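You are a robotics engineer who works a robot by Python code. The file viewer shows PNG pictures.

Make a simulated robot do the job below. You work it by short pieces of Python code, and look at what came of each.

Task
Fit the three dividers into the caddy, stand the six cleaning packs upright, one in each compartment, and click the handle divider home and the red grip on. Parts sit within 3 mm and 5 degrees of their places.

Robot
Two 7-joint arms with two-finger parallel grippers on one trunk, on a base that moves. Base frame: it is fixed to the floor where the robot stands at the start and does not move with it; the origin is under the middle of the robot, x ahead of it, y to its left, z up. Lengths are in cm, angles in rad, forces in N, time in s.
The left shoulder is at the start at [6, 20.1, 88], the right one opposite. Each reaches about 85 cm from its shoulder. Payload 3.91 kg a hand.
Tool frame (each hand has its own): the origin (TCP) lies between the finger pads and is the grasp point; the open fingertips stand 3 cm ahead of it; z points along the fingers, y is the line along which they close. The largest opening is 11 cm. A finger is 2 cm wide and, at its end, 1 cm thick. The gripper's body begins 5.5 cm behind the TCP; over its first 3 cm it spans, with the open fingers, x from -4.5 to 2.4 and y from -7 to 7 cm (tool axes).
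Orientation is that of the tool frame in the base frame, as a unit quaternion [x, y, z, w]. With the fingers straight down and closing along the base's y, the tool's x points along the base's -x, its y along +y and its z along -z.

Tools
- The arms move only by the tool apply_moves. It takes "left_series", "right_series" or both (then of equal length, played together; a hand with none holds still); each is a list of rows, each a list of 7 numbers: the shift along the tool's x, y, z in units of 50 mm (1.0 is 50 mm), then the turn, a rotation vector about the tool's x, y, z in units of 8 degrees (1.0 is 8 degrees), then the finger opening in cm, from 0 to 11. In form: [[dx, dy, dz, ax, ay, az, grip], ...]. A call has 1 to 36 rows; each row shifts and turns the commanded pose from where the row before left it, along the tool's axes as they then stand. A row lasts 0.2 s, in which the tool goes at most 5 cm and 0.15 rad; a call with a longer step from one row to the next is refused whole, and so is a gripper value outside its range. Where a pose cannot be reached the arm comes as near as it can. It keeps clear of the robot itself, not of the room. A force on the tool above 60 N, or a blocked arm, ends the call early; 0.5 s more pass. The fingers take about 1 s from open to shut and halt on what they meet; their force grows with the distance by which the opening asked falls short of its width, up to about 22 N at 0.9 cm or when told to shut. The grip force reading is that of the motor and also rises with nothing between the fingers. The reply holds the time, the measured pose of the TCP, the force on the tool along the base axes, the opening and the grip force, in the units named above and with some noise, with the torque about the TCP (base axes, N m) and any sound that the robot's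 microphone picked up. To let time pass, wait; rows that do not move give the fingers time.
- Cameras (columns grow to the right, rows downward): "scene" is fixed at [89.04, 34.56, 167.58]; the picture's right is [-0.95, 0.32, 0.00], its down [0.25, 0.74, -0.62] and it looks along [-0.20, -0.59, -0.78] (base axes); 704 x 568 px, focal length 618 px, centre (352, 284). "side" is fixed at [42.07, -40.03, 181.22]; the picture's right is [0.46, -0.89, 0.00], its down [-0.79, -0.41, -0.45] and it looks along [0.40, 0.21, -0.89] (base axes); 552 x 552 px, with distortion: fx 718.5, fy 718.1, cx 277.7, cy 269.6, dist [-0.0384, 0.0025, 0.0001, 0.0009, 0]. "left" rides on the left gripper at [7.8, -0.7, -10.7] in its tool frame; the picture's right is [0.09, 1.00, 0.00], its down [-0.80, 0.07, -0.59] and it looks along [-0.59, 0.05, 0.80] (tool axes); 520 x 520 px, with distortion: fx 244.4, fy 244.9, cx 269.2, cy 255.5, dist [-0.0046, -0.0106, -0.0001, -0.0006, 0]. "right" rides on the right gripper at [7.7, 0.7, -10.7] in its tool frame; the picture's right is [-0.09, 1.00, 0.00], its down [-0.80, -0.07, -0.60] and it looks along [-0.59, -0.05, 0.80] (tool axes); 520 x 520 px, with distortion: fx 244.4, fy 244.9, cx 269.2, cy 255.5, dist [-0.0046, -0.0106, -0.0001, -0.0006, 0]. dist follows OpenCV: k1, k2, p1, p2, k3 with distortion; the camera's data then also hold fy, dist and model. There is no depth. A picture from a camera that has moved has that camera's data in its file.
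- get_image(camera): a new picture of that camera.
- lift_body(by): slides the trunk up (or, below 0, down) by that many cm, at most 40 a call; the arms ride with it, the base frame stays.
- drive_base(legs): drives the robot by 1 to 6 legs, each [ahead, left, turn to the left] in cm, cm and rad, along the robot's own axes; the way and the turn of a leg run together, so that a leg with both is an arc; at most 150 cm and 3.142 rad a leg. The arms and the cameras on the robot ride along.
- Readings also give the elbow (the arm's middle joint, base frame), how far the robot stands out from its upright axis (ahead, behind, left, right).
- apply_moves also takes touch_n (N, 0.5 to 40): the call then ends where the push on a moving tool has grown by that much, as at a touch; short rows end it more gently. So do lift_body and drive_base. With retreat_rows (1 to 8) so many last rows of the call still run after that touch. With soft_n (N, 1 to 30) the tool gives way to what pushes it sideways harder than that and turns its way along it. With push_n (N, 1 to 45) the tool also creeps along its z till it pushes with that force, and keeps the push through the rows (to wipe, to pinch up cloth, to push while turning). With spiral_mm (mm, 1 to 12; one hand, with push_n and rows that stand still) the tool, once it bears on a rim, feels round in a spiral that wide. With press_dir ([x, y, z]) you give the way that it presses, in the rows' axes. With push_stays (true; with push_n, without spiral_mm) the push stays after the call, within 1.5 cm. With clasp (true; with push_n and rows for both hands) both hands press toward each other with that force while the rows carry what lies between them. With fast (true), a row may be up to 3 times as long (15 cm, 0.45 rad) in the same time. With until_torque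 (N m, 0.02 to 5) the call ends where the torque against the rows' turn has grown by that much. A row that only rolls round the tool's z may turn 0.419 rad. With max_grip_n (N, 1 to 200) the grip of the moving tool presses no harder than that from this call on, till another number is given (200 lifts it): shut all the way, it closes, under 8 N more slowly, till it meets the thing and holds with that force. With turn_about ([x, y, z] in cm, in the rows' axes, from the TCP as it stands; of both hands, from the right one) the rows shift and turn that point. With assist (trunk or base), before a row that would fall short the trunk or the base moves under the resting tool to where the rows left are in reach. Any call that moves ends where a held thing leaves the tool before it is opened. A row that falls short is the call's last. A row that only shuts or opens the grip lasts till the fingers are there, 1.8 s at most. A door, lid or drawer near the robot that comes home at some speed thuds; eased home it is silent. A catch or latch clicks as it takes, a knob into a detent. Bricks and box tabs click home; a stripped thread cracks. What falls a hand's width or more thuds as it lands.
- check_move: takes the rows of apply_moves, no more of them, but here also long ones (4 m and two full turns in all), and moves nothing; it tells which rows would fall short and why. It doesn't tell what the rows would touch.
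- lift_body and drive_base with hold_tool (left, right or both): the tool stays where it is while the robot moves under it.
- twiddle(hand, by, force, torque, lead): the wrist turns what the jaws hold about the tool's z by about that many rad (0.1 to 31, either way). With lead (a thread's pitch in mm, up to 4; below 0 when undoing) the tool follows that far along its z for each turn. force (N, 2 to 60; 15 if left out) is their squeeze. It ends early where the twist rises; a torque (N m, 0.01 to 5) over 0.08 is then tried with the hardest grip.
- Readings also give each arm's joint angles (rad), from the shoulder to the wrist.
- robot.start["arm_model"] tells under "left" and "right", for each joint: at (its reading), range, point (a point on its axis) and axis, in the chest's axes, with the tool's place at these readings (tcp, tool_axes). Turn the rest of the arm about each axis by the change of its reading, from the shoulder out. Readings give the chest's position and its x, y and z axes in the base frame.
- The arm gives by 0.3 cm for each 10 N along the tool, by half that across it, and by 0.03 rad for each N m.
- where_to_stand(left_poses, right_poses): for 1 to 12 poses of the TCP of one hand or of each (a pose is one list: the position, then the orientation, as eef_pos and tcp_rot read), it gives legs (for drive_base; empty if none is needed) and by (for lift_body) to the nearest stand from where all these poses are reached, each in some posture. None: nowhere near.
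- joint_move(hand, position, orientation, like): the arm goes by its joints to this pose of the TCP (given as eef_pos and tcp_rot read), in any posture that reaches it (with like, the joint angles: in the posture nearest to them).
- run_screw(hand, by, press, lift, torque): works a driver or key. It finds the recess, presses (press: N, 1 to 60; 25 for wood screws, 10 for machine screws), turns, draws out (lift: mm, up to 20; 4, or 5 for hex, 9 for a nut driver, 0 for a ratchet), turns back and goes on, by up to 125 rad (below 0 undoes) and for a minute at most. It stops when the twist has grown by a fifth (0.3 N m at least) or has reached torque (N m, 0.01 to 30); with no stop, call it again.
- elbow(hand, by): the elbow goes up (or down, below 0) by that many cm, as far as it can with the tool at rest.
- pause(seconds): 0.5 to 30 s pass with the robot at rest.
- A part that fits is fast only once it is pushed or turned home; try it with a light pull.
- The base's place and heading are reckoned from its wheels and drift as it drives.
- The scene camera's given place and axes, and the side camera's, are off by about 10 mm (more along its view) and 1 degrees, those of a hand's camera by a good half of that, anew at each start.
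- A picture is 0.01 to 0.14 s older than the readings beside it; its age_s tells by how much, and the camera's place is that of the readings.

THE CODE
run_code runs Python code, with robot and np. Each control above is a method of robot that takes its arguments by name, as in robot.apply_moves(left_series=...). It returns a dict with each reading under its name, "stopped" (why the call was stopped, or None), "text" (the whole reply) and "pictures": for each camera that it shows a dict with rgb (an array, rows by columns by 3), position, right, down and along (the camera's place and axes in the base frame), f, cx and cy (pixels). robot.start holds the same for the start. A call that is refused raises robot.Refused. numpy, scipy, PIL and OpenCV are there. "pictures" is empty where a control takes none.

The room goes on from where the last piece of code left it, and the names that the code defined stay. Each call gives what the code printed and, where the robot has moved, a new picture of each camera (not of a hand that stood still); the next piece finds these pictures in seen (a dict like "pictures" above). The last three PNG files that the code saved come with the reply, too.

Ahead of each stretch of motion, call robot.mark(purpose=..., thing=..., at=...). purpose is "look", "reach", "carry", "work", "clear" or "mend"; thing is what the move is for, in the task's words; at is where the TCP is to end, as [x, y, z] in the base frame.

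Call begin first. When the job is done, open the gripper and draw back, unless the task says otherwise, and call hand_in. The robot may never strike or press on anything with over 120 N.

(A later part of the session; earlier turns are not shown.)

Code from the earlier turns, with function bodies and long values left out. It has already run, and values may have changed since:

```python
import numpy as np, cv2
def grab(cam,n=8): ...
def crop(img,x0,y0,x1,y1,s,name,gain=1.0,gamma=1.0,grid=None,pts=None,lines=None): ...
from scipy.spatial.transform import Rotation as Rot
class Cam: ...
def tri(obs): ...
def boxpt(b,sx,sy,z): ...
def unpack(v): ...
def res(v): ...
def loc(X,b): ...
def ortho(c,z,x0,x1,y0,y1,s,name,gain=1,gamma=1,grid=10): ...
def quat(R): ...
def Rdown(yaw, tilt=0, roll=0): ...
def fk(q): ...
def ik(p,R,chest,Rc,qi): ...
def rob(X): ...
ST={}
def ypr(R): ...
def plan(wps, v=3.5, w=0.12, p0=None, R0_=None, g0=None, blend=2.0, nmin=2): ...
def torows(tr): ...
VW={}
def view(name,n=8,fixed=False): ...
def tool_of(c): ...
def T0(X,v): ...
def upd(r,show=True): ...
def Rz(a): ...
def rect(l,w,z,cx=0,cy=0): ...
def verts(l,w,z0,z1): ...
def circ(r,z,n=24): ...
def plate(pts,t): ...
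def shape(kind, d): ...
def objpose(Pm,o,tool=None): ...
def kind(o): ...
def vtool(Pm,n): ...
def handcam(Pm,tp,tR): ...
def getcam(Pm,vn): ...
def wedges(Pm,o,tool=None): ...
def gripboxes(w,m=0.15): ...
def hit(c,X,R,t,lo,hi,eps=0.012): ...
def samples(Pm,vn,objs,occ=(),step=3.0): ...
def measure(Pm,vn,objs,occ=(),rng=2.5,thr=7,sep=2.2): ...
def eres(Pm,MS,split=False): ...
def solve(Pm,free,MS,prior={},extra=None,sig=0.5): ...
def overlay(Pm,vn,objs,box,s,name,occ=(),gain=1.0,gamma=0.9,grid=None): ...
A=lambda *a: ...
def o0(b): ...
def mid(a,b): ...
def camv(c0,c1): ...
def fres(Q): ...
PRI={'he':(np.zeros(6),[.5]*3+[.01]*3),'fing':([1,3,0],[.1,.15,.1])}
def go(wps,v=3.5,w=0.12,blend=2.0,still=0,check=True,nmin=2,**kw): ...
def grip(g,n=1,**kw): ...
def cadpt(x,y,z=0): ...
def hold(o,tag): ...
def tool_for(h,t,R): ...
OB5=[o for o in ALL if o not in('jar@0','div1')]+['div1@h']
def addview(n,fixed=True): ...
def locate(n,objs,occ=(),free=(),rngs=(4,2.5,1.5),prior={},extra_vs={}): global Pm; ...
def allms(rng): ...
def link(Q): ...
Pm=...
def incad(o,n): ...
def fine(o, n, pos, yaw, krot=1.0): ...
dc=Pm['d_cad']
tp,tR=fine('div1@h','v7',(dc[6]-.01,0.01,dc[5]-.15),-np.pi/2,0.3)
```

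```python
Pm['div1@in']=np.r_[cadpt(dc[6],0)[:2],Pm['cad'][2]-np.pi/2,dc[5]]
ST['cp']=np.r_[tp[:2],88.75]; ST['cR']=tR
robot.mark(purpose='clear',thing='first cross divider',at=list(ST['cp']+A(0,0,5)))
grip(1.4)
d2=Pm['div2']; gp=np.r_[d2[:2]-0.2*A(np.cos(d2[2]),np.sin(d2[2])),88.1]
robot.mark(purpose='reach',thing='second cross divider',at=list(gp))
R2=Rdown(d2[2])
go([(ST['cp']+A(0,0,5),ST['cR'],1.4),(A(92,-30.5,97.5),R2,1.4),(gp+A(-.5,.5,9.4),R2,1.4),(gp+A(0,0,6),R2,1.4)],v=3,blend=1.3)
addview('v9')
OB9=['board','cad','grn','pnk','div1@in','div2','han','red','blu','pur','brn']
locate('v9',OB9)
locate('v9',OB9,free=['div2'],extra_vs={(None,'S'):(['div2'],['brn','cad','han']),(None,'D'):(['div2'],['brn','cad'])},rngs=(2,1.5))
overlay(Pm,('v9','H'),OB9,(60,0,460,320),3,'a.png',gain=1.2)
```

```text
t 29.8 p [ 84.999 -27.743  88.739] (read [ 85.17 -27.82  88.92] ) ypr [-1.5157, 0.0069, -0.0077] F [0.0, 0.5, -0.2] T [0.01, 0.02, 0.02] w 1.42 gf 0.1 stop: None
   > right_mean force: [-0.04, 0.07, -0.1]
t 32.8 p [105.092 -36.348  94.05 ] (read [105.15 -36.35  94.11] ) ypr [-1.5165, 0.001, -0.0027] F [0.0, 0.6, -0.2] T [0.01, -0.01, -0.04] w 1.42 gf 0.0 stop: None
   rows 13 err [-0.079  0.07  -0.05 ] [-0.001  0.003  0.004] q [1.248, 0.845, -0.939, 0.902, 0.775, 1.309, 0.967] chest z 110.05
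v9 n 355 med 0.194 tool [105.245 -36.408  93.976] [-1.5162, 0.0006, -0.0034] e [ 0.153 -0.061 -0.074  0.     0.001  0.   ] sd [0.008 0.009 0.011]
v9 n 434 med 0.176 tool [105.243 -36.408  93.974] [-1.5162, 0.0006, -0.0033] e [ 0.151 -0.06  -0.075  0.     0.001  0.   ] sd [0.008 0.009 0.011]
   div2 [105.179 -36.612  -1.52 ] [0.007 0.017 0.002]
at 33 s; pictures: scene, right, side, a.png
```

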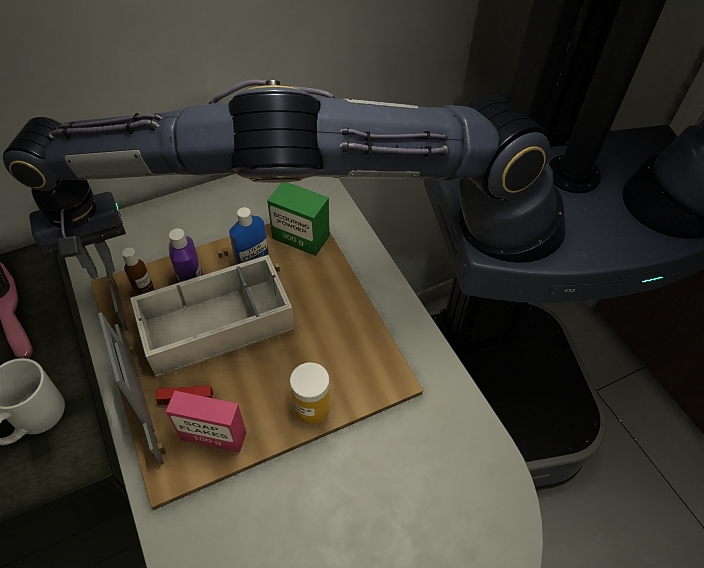

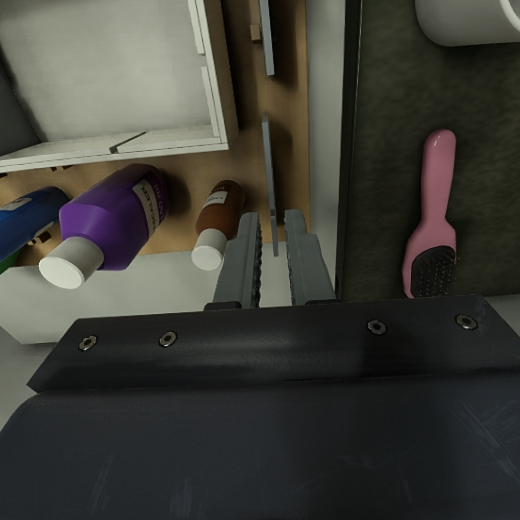

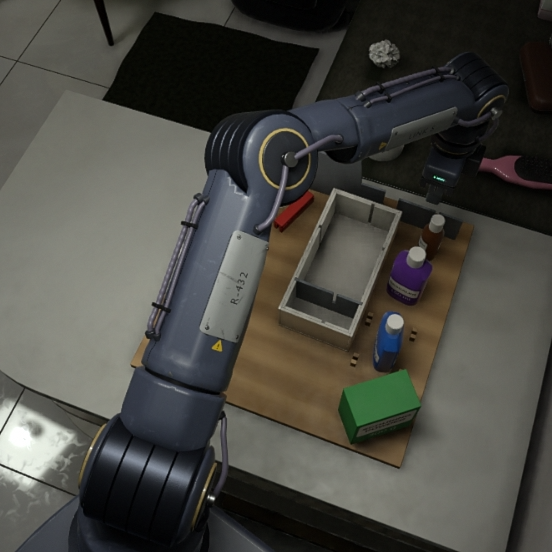

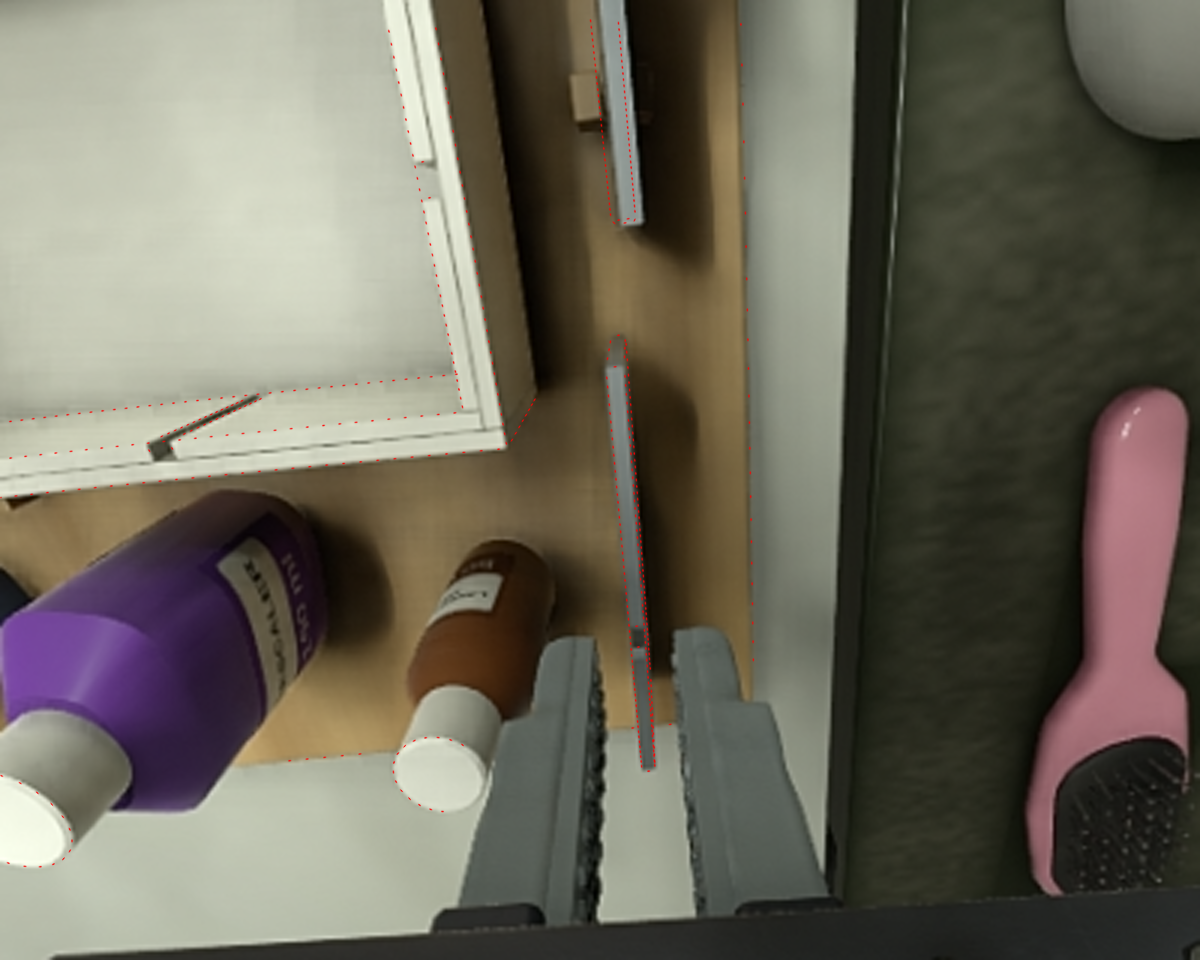

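```python
r=go([(gp+A(-.04,0,.05),R2,1.4)],v=1.3)
addview('v10',fixed=False)
p,R=locate('v10',['board','cad','div2','brn'],occ=['pur','blu'])
Ro,to=objpose(Pm,'div2'); rel=R.T@(to+A(0,0,5)-p); print(rel)
assert not r['stopped'] and abs(rel[1])<.25
grip(0)
addview('v11',fixed=False)
ST['p'],ST['R']=locate('v11',['board','cad','brn'],occ=['pur','blu','div2'])
h=hold('div2','h'); print(h); h[1]=0; h[3]=-.002; h[5]=0
tp,tR=tool_for('div2@h',cadpt(dc[7],0,dc[2]+.5),Rz(Pm['cad'][2]-np.pi/2)); print(tp,ypr(tR))
overlay(Pm,('v11','H'),['board','cad','div2@h','brn'],(60,0,460,320),3,'a.png',gain=1.2)
```

```text
t 34.7 p [105.079 -36.361  88.27 ] (read [105.14 -36.47  88.23] ) ypr [-1.5175, 0.0023, -0.0033] F [0.7, 0.3, -0.6] T [-0.02, 0.0, 0.02] w 1.42 gf 0.1 stop: None
   rows 7 err [-0.051  0.056  0.12 ] [-0.002  0.003  0.003] q [1.26, 0.941, -0.922, 0.916, 0.833, 1.216, 0.944] chest z 110.01
v10 n 288 med 0.17 tool [105.228 -36.392  88.125] [-1.5171, 0.0012, -0.0035] e [ 0.149 -0.031 -0.145  0.001  0.     0.   ] sd [0.004 0.006 0.013]
[-0.214 -0.054  2.002]
t 35.2 p [105.056 -36.351  88.257] (read [105.12 -36.46  88.21] ) ypr [-1.5177, 0.0031, -0.0044] F [0.2, 1.0, 1.0] T [-0.01, -0.02, -0.06] w 0.33 gf 22.2 stop: None
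   > right_mean force: [-0.11, -0.22, 0.1]
v11 n 209 med 0.144 tool [105.234 -36.357  88.158] [-1.5159, 0.002, -0.0045] e [ 0.178 -0.006 -0.099  0.001  0.     0.002] sd [0.007 0.008 0.018]
[-0.237 -0.038  7.035 -0.004  0.002  0.004]
[ 94.799 -27.184  95.044] [-1.518  0.002 -0.002]
at 35 s; pictures: scene, right, side, a.png
```

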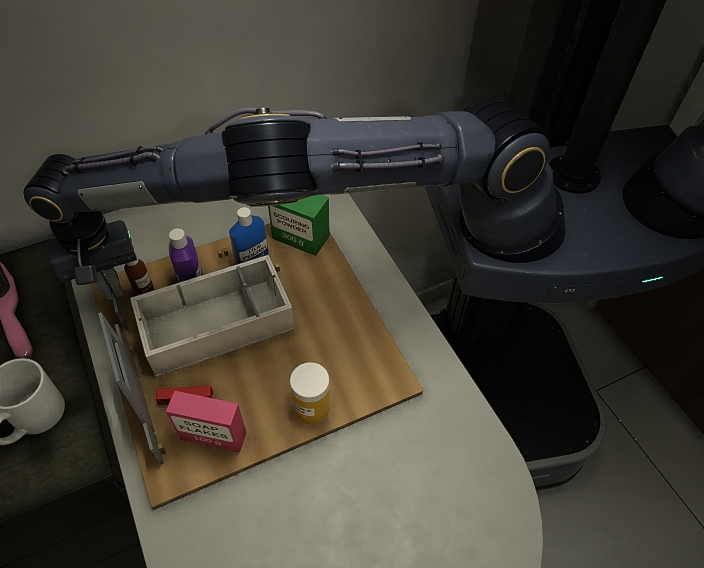

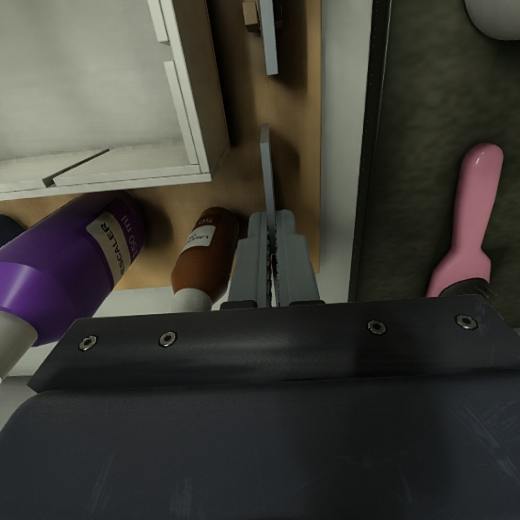

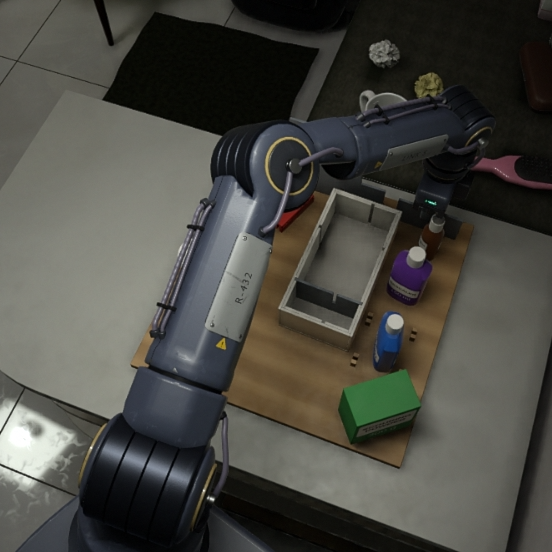

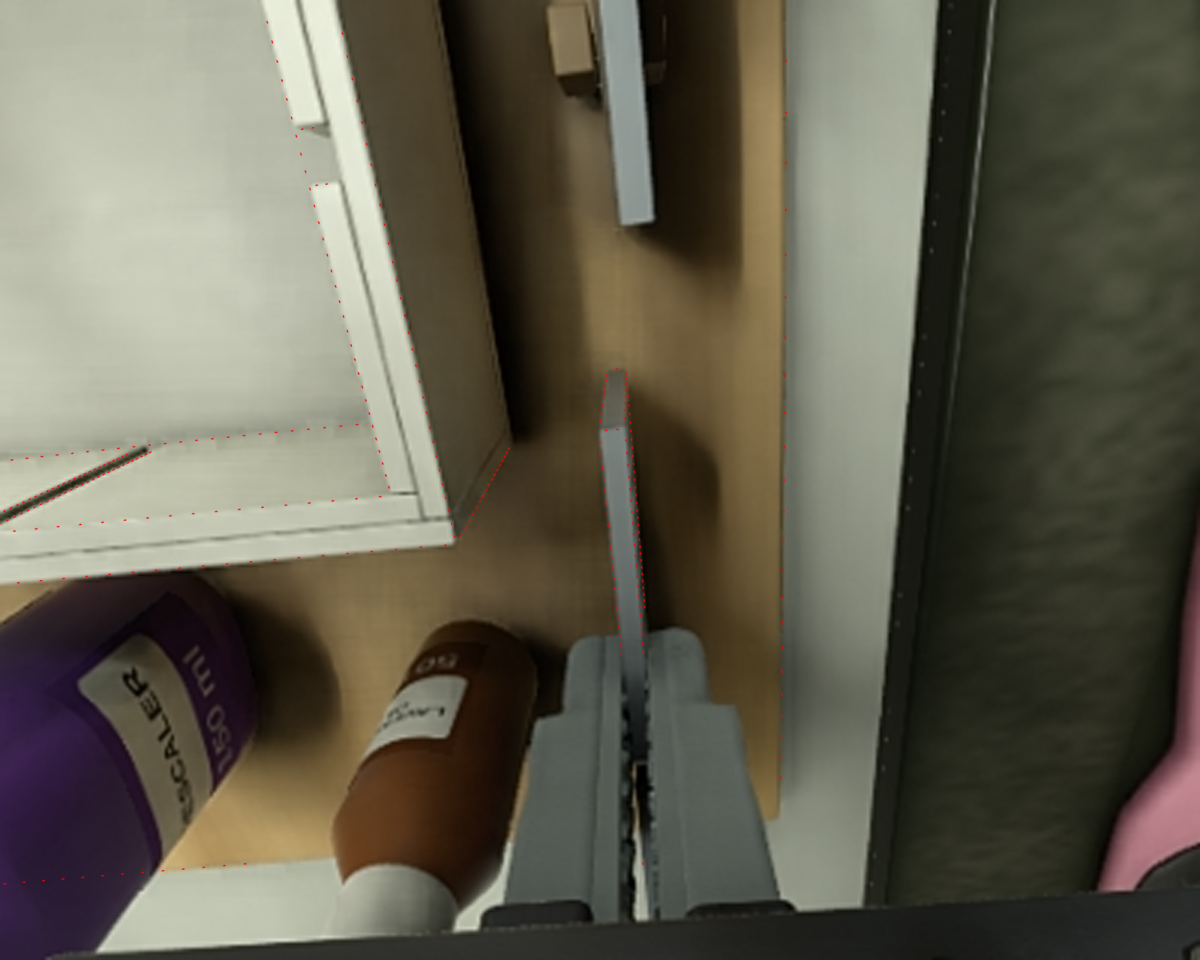

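```python
robot.mark(purpose='carry',thing='second cross divider',at=list(tp-A(0,0,6.3)))
go([(ST['cp']+A(0,0,12.8),ST['cR'],0),(A(99,-30.5,100.6),tR,0),(tp+A(0,0,2.5),tR,0),(tp,tR,0)],v=2.4,blend=1.0)
addview('v12')
def incad(o,n):
    R,t=objpose(Pm,o,vtool(Pm,n)); Rc=Rz(Pm['cad'][2]); return Rc.T@(t-cadpt(0,0)),Rot.from_matrix(Rc.T@R).as_euler('ZYX')
locate('v12',['cad','board','grn','div1@in','red'],occ=['div2@h','blu','pur','brn','han'])
print(incad('div2@h','v12'))
hp={'div2@h':(Pm['div2@h'].copy(),[.04,.01,.04,.002,.003,.002])}
locate('v12',['cad','board','grn','div1@in','red','div2@h'],occ=['blu','pur','brn','han'],free=['div2@h'],prior=hp,rngs=(1.5,1.5),extra_vs={('v12','S'):(['div2@h'],['cad']),('v12','D'):(['div2@h'],['cad'])})
print(incad('div2@h','v12'),dc[7])
overlay(Pm,('v12','D'),['cad','div1@in','div2@h'],(280,180,410,330),7,'b.png',gain=1.3)
overlay(Pm,('v12','H'),['cad','div2@h'],(245,105,285,150),20,'c.png')
```

```text
t 38.6 p [ 94.644 -26.955  95.015] (read [ 94.87 -27.09  95.17] ) ypr [-1.5169, 0.0054, -0.0044] F [-0.1, 0.8, 0.0] T [0.0, -0.01, 0.01] w 0.29 gf 22.3 stop: None
   rows 15 err [-0.154  0.229 -0.029] [-0.004  0.002  0.001] q [0.75, 0.585, -1.082, 1.522, 0.639, 1.021, 0.991] chest z 110.04
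v12 n 732 med 0.143 tool [ 94.841 -27.021  95.06 ] [-1.5154, 0.0034, -0.0044] e [ 0.197 -0.066  0.045  0.002  0.     0.001] sd [0.009 0.006 0.006]
(array([3.946, 0.151, 6.902]), array([-1.569, -0.001, -0.002]))
v12 n 809 med 0.141 tool [ 94.843 -27.021  95.059] [-1.5155, 0.0034, -0.0046] e [ 0.199 -0.066  0.045  0.002  0.     0.001] sd [0.008 0.006 0.006]
   div2@h [-0.231 -0.001  7.021 -0.002  0.001 -0.   ] [0.017 0.008 0.024 0.001 0.002 0.002]
(array([3.946, 0.157, 6.916]), array([-1.568, -0.002, -0.002])) 3.9111526592231955
at 39 s; pictures: scene, right, side, b.png, c.png
```

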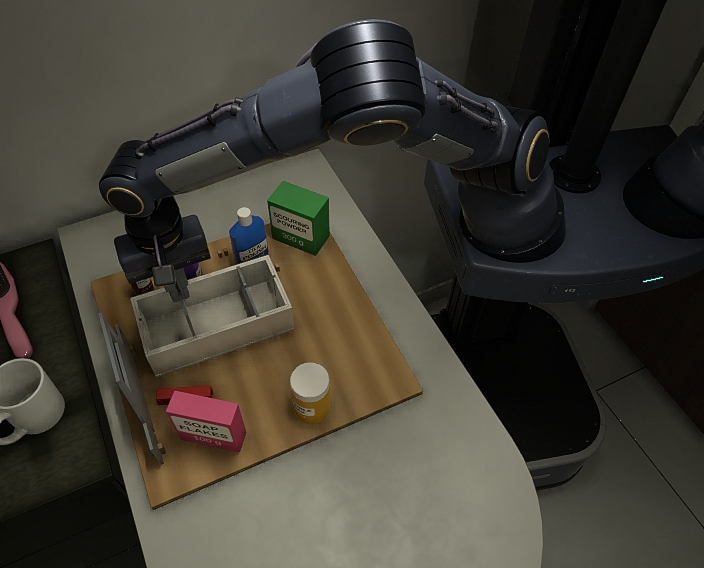

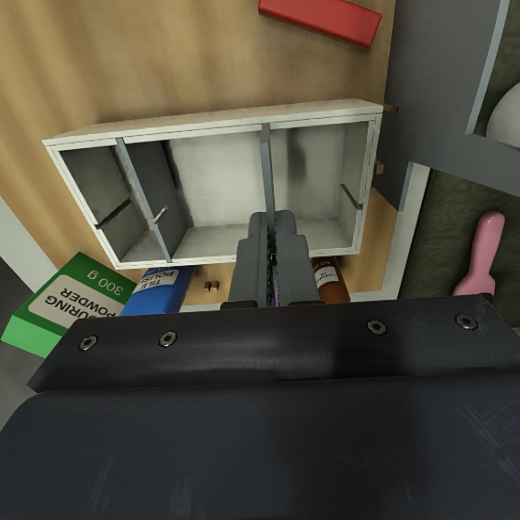

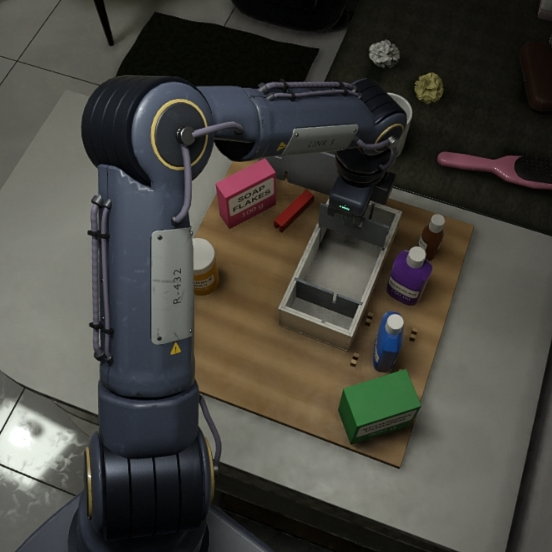

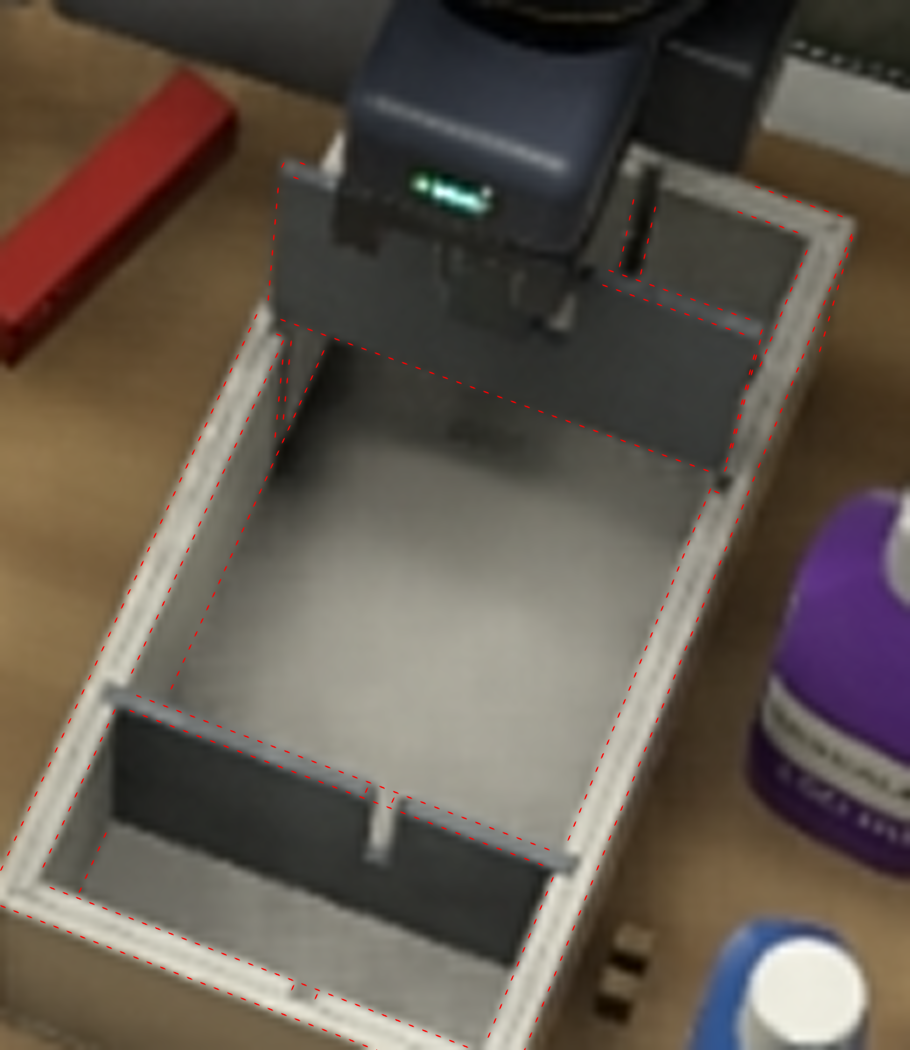

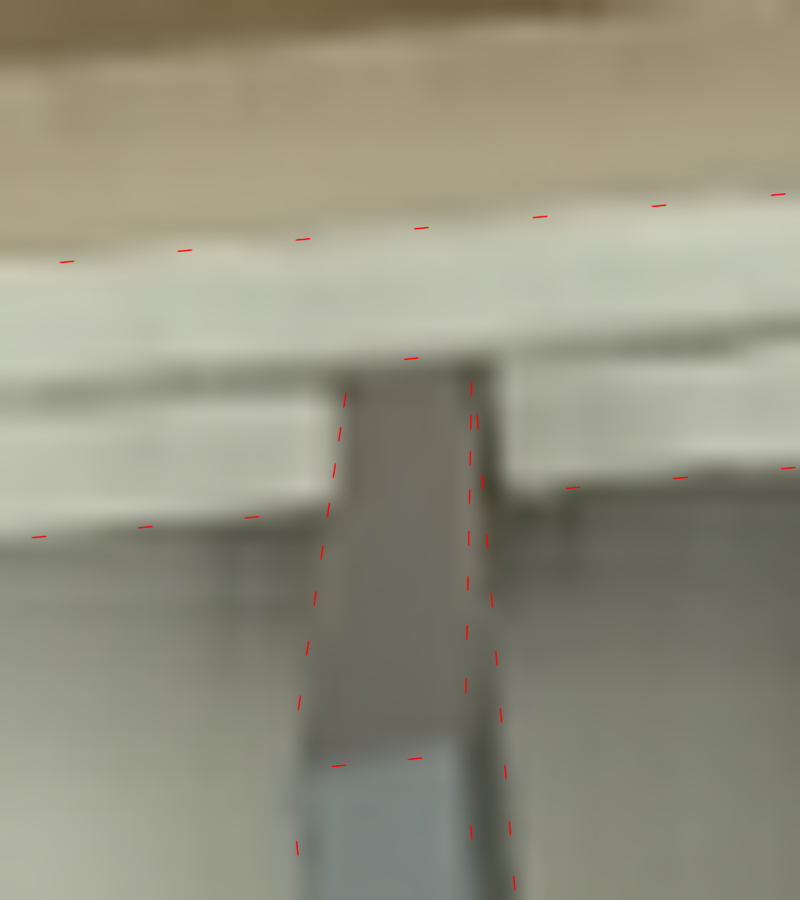

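```python
tp,tR=fine('div2@h','v12',(dc[7],0.015,dc[2]+.15),-np.pi/2,0.0); print(tp,ypr(tR))
go([(tp,tR,0),(tp-A(0,0,.9),tR,0)],v=.22,blend=0,touch_n=3)
addview('v13')
locate('v13',['cad','board','grn','div1@in','red'],occ=['div2@h','blu','pur','brn','han'])
print(incad('div2@h','v13'))
overlay(Pm,('v13','D'),['cad','div1@in','div2@h'],(280,180,410,330),7,'b.png',gain=1.3)
overlay(Pm,('v13','H'),['cad','div2@h'],(245,105,285,150),20,'c.png')
```

```text
[ 94.771 -27.328  94.664] [-1.518  0.002 -0.002]
t 40.6 p [ 94.765 -27.174  93.831] (read [ 94.81 -27.21  93.8 ] ) ypr [-1.5174, 0.0063, -0.0031] F [0.4, 0.4, 0.5] T [0.02, -0.03, 0.01] w 0.29 gf 22.8 stop: None
   rows 8 err [-0.006  0.154  0.067] [-0.004  0.001  0.   ] q [0.773, 0.604, -1.061, 1.532, 0.661, 0.993, 0.972] chest z 110.04
v13 n 728 med 0.124 tool [ 94.781 -27.196  93.762] [-1.5158, 0.0037, -0.0035] e [ 0.016 -0.022 -0.069  0.003  0.001  0.002] sd [0.008 0.005 0.005]
(array([ 3.882, -0.017,  5.619]), array([-1.569, -0.003, -0.001]))
at 41 s; pictures: scene, right, side, b.png, c.png
```

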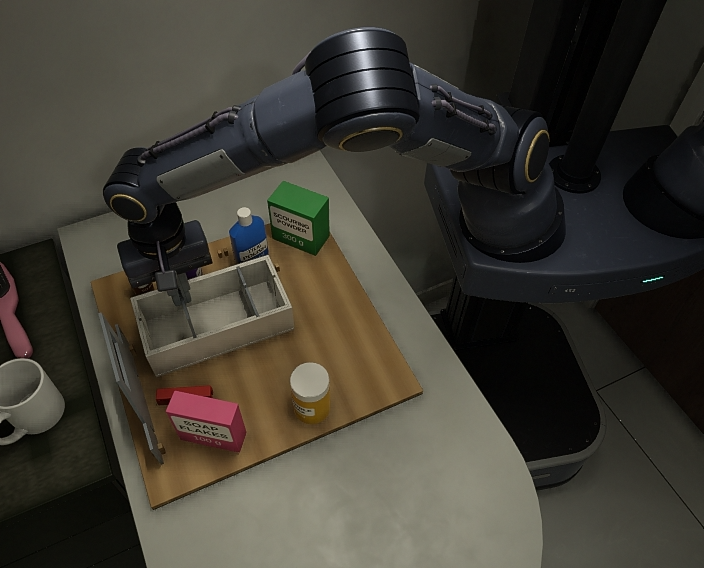

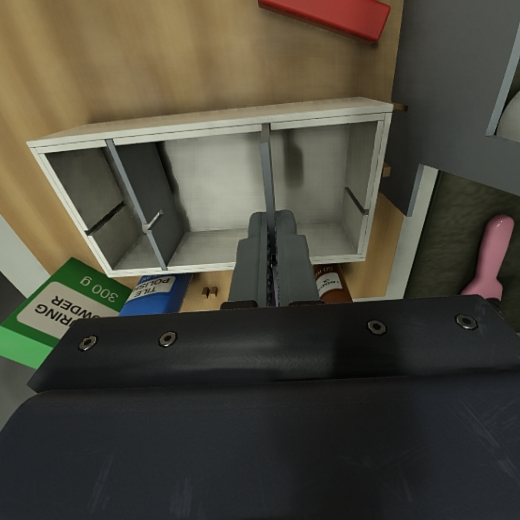

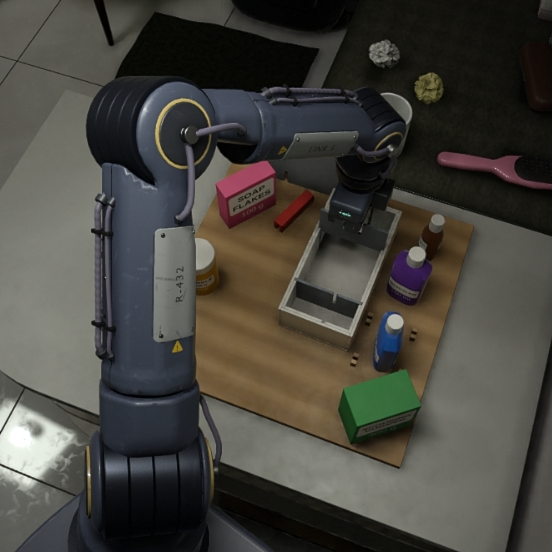

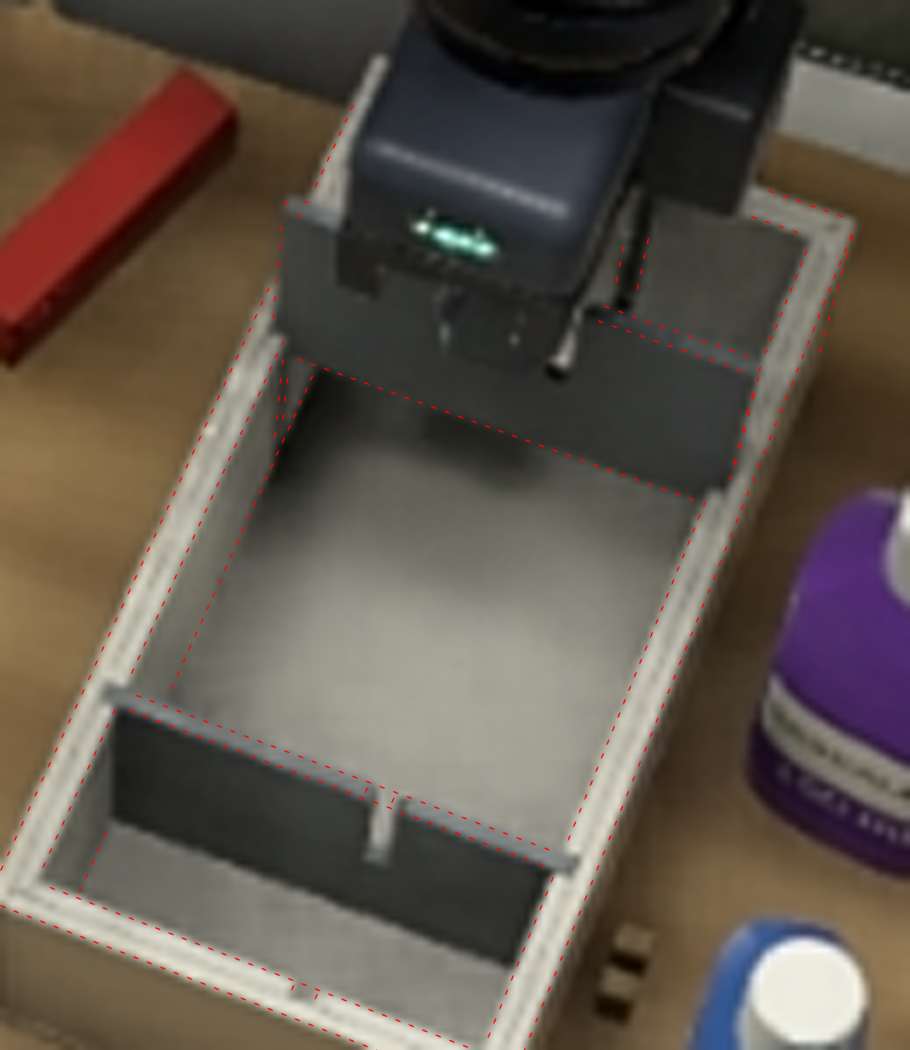

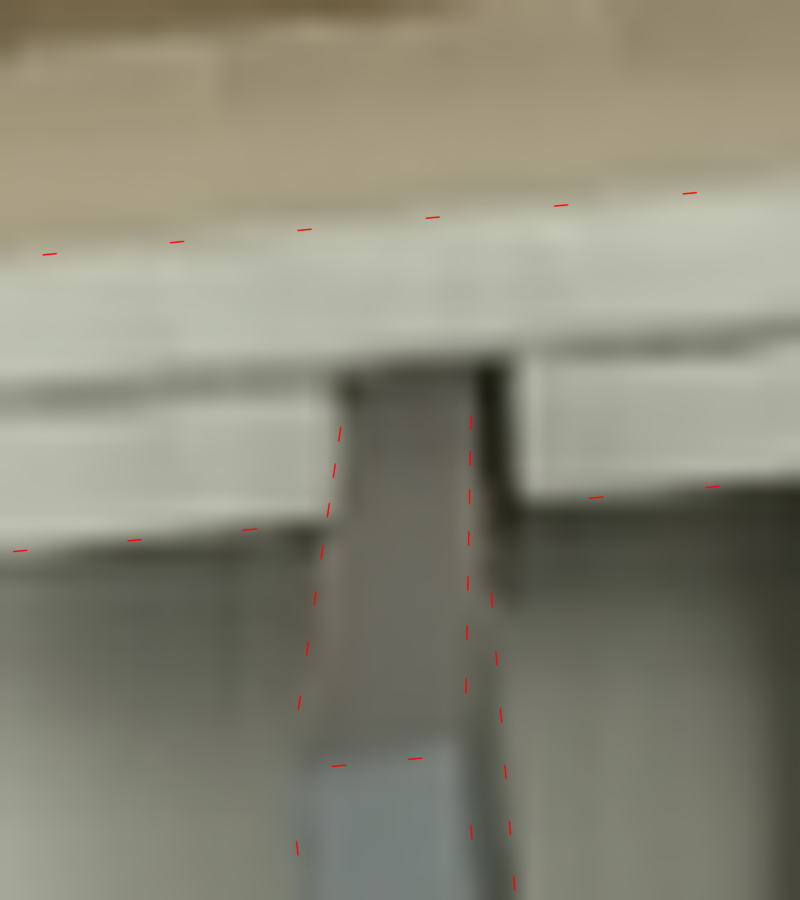

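```python
tp,tR=fine('div2@h','v13',(dc[7],0.0,dc[5]-.15),-np.pi/2,0.0); print(tp,ypr(tR))
r=go([(tp,tR,0)],v=.45,touch_n=5,still=2)
addview('v14')
p,R=locate('v14',['cad','board','div1@in','red'],occ=['div2@h','blu','pur','brn','han'])
print(incad('div2@h','v14'))
if r['stopped']: ST['cp']=np.r_[tp[:2],p[2]]; ST['cR']=tR
overlay(Pm,('v14','H'),['cad','div2@h','div1@in','han'],(60,40,520,320),3,'a.png',gain=1.2)
# handle divider: allow a lean
_objpose=objpose
def objpose(Pm,o,tool=None):
    v=Pm[o]
    if len(v)==5: return Rz(v[2])@Rot.from_euler('x',v[4]).as_matrix(),np.array([v[0],v[1],Pm['zb'][0]+v[3]])
    return _objpose(Pm,o,tool)
Pm['han']=np.r_[Pm['han'],0,0]; PRI['han']=(Pm['han'].copy(),[9,9,9,.001,.05]); Pm['d_han'][1]=5.8; Pm['d_han'][2]=.39
PRI['d_han']=(Pm['d_han'].copy(),[1,.03,.005,1,1,1,1,1,1])
HV={(None,'S'):['cad','pnk'],(None,'D'):['cad','pnk'],('v1','H'):['cad','pnk'],('v9','H'):['cad'],('v10','H'):['cad'],('v12','H'):['cad'],('v13','H'):['cad'],('v14','H'):['cad'],('v5','H'):['cad'],('v0','H'):['cad','pnk']}
for rng in (5,3,2,1.5):
    MS=sum([measure(Pm,vn,['han'],oc,rng=rng,thr=5) for vn,oc in HV.items()],[])
    Pm,sd=solve(Pm,['han','d_han'],MS,PRI); e=eres(Pm,MS); print(len(e),np.median(np.abs(e)),Pm['han'],Pm['d_han'])
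overlay(Pm,('v12','H'),['cad','han'],(340,0,520,240),5,'b.png',gain=1.6)
overlay(Pm,(None,'D'),['han'],(250,105,400,215),8,'c.png',occ=['cad','pnk'],gain=1.6)
```

```text
[ 94.8   -27.31   88.583] [-1.518  0.002 -0.002]
t 44.0 p [ 94.736 -27.273  88.888] (read [ 94.71 -27.24  88.77] ) ypr [-1.517, 0.0034, -0.0031] F [0.5, 0.7, 3.7] T [0.08, -0.06, -0.02] w 0.29 gf 21.9 stop: None
   > right_mean force: [0.67, 1.07, 2.86]
   rows 16 err [-0.064  0.036  0.305] [-0.001  0.001  0.001] q [0.852, 0.695, -0.972, 1.541, 0.744, 0.902, 0.92] chest z 110.04
v14 n 547 med 0.11 tool [ 94.777 -27.251  88.715] [-1.5164, 0.0019, -0.0032] e [ 0.041  0.022 -0.174  0.001  0.     0.001] sd [0.005 0.002 0.004]
(array([ 3.877, -0.059,  0.571]), array([-1.569, -0.001, -0.001]))
668 0.17345061943644474 [104.293 -18.075  -1.489  -0.     -0.026] [21.803  5.842  0.392 13.651 11.774 14.184  8.686 10.112 14.086]
621 0.12971053338340563 [104.297 -18.087  -1.488  -0.     -0.029] [21.802  5.827  0.402 13.652 11.831 13.876  8.686 10.063 14.554]
595 0.13229564434176205 [104.296 -18.087  -1.488  -0.     -0.029] [21.798  5.827  0.402 13.655 11.532 15.198  8.688 10.058 14.395]
660 0.13258040986471747 [104.296 -18.091  -1.489   0.     -0.029] [21.788  5.826  0.403 13.645 11.325 16.099  8.685 10.056 14.035]
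at 44 s; pictures: scene, right, side, a.png, b.png, c.png
```

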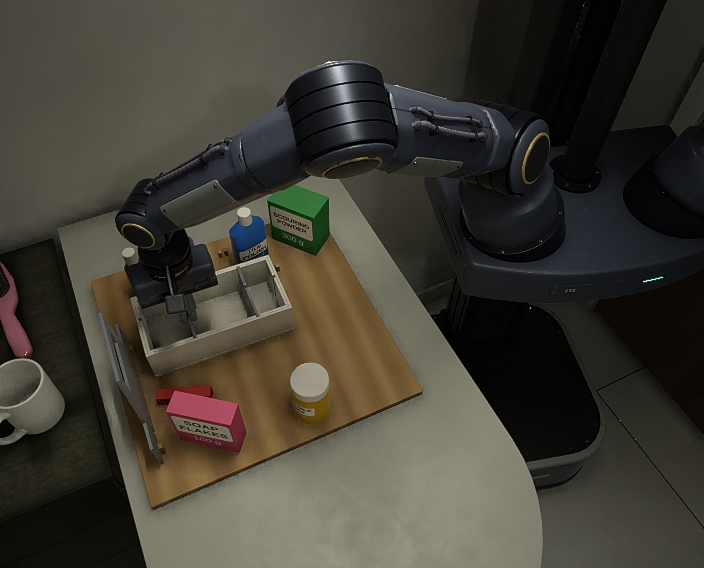

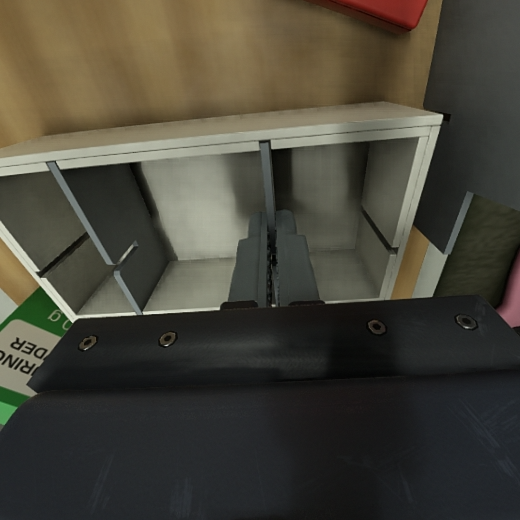

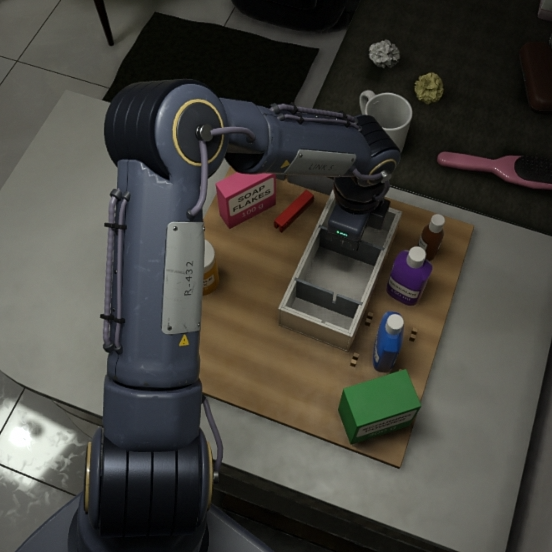

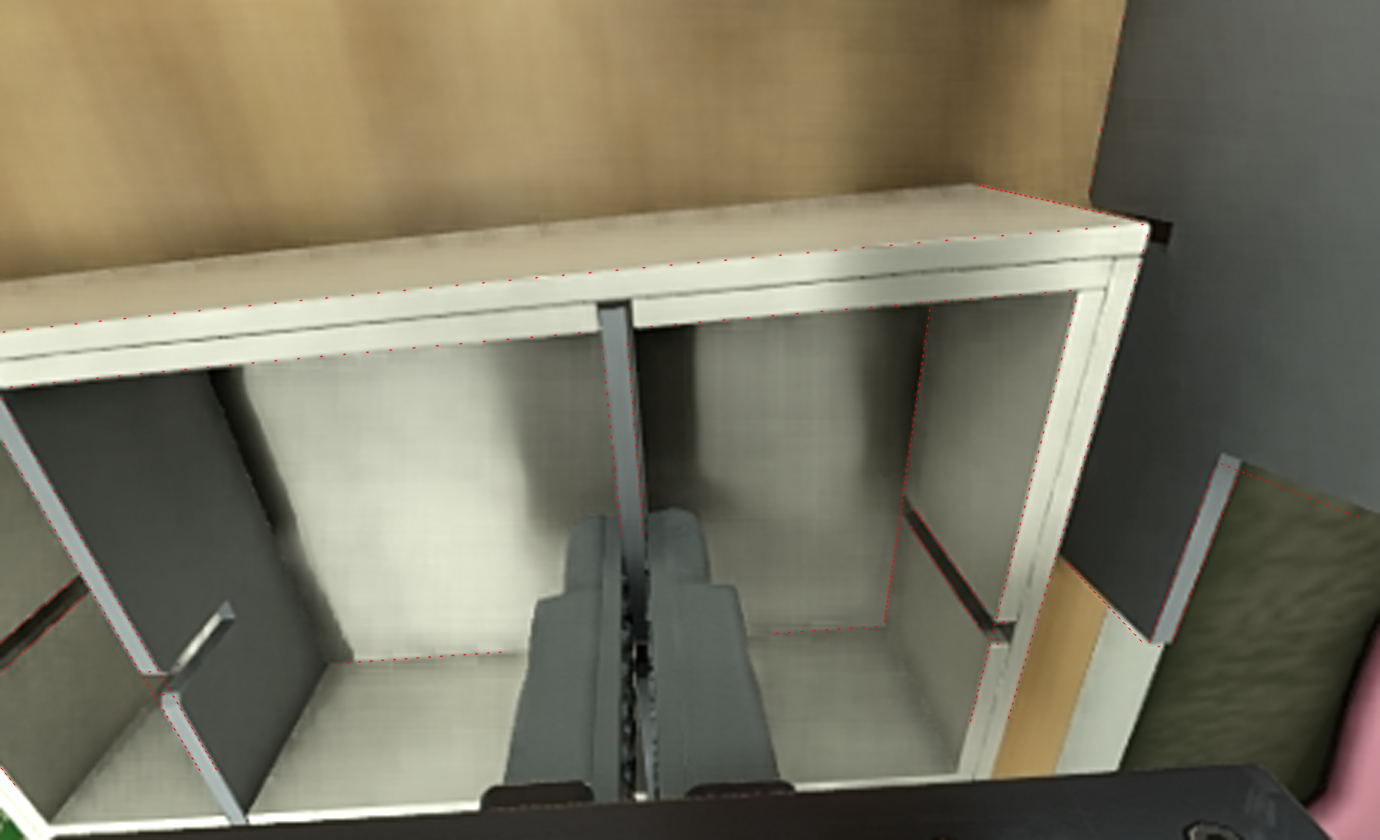

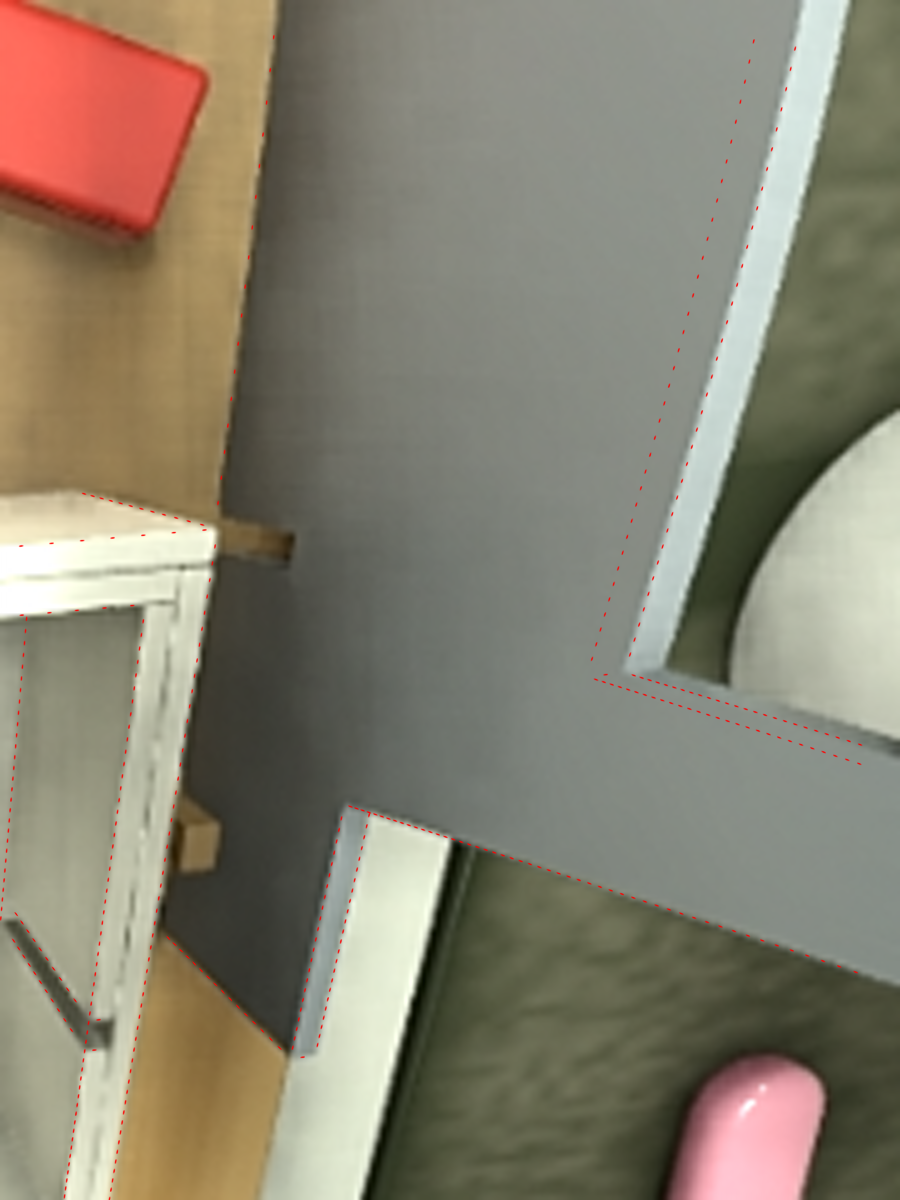

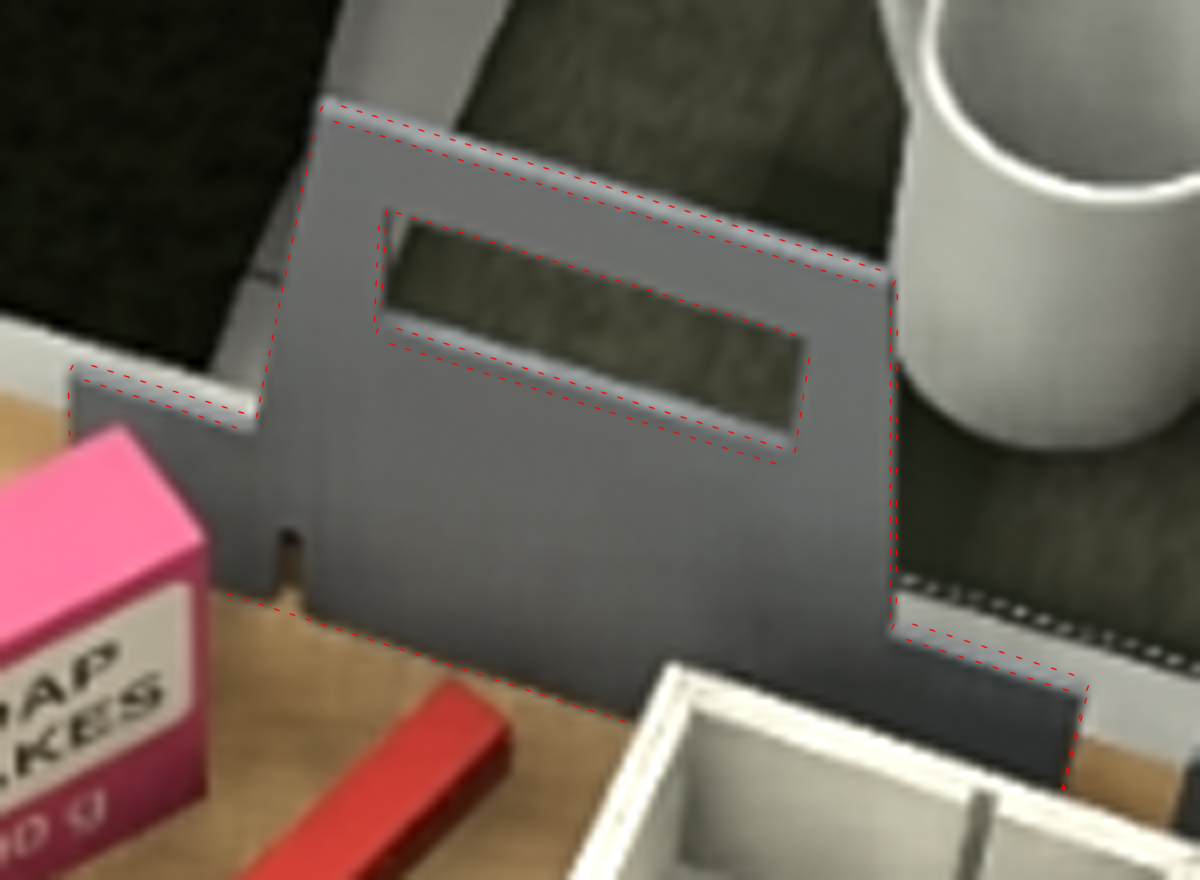

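```python
Pm['d_han'][6]=8.3; Pm['d_han'][7]=10.6; PRI['d_han']=(Pm['d_han'].copy(),[1,.03,.005,1,1,.3,.3,.3,.3])
for rng in (2,1.5):
    MS=sum([measure(Pm,vn,['han'],oc,rng=rng,thr=5) for vn,oc in HV.items()],[])
    Pm,sd=solve(Pm,['han','d_han'],MS,PRI); e=eres(Pm,MS); print(len(e),np.median(np.abs(e)),Pm['han'],Pm['d_han'])
def onplane(c,uv,R,t,y):
    o=R.T@(c.pos-t); d=R.T@c.ray(uv); return o+d*(y-o[1])/d[1]
Rh,th_=objpose(Pm,'han')
print('slots',onplane(getcam(Pm,(None,'D')),(285.7,171),Rh,th_,-.2),onplane(getcam(Pm,('v12','H')),(398,110),Rh,th_,-.2),dc[6:8])
Pm['div2@in']=np.r_[cadpt(dc[7],0)[:2],Pm['cad'][2]-np.pi/2,dc[5]]
gp=th_+Rh@A(-0.8,0,12.6); Rg=Rh@np.diag([-1.,1,-1]); print(gp,ypr(Rg))
robot.mark(purpose='clear',thing='second cross divider',at=list(ST['cp']+A(0,0,5)))
grip(1.6)
robot.mark(purpose='reach',thing='handle divider',at=list(gp))
up=Rh[:,2]
go([(ST['cp']+A(0,0,8),ST['cR'],2.0),(A(98.5,-23,103.3),Rg,2.2),(gp+up*9.6+A(-1,-1,0),Rg,2.2),(gp+up*8,Rg,2.2)],v=3,blend=1.0)
addview('v15')
locate('v15',['cad','board','div1@in','div2@in','red','pnk','pur','brn','blu'],occ=['han'])
overlay(Pm,('v15','H'),['cad','board','div1@in','div2@in','red','pnk','pur','brn','blu','han'],(40,0,440,320),3,'a.png',gain=1.2)
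p,R=vtool(Pm,'v15'); print(R.T@(th_+Rh@A(0,0,16)-p))
```

```text
735 0.10117181170434134 [104.302 -18.084  -1.488  -0.     -0.028] [21.794  5.83   0.412 13.648 11.282 16.272  8.415 10.592 14.043]
738 0.09378060120803844 [104.302 -18.083  -1.488  -0.     -0.028] [21.798  5.831  0.412 13.651 11.277 16.293  8.421 10.593 14.046]
slots [-5.964 -0.2    2.878] [ 3.903 -0.2    2.938] [-5.948  3.911]
[104.582 -17.257  93.719] [-1.488 -0.    -0.028]
t 45.0 p [ 94.716 -27.315  88.673] (read [ 94.83 -27.31  88.72] ) ypr [-1.5168, 0.0026, -0.0033] F [-0.4, -0.7, -0.8] T [0.01, 0.01, 0.0] w 1.58 gf 0.1 stop: None
   > right_mean force: [0.26, 0.29, 1.11]
t 47.7 p [104.607 -17.202 101.849] (read [104.82 -17.03 101.71] ) ypr [-1.4864, 0.001, -0.0355] F [-0.2, 1.1, -0.4] T [0.02, -0.01, 0.02] w 2.3 gf 0.1 stop: None
   rows 11 err [-0.195  0.037  0.133] [-0.002  0.008  0.002] q [0.82, 0.757, -1.044, 0.883, 0.641, 1.447, 1.316] chest z 110.0
v15 n 660 med 0.187 tool [104.892 -17.119 101.697] [-1.4871, -0.0021, -0.0364] e [ 0.285  0.083 -0.152  0.003  0.001 -0.001] sd [0.011 0.011 0.014]
[-0.921 -0.062  4.582]
at 48 s; pictures: scene, right, side, a.png
```

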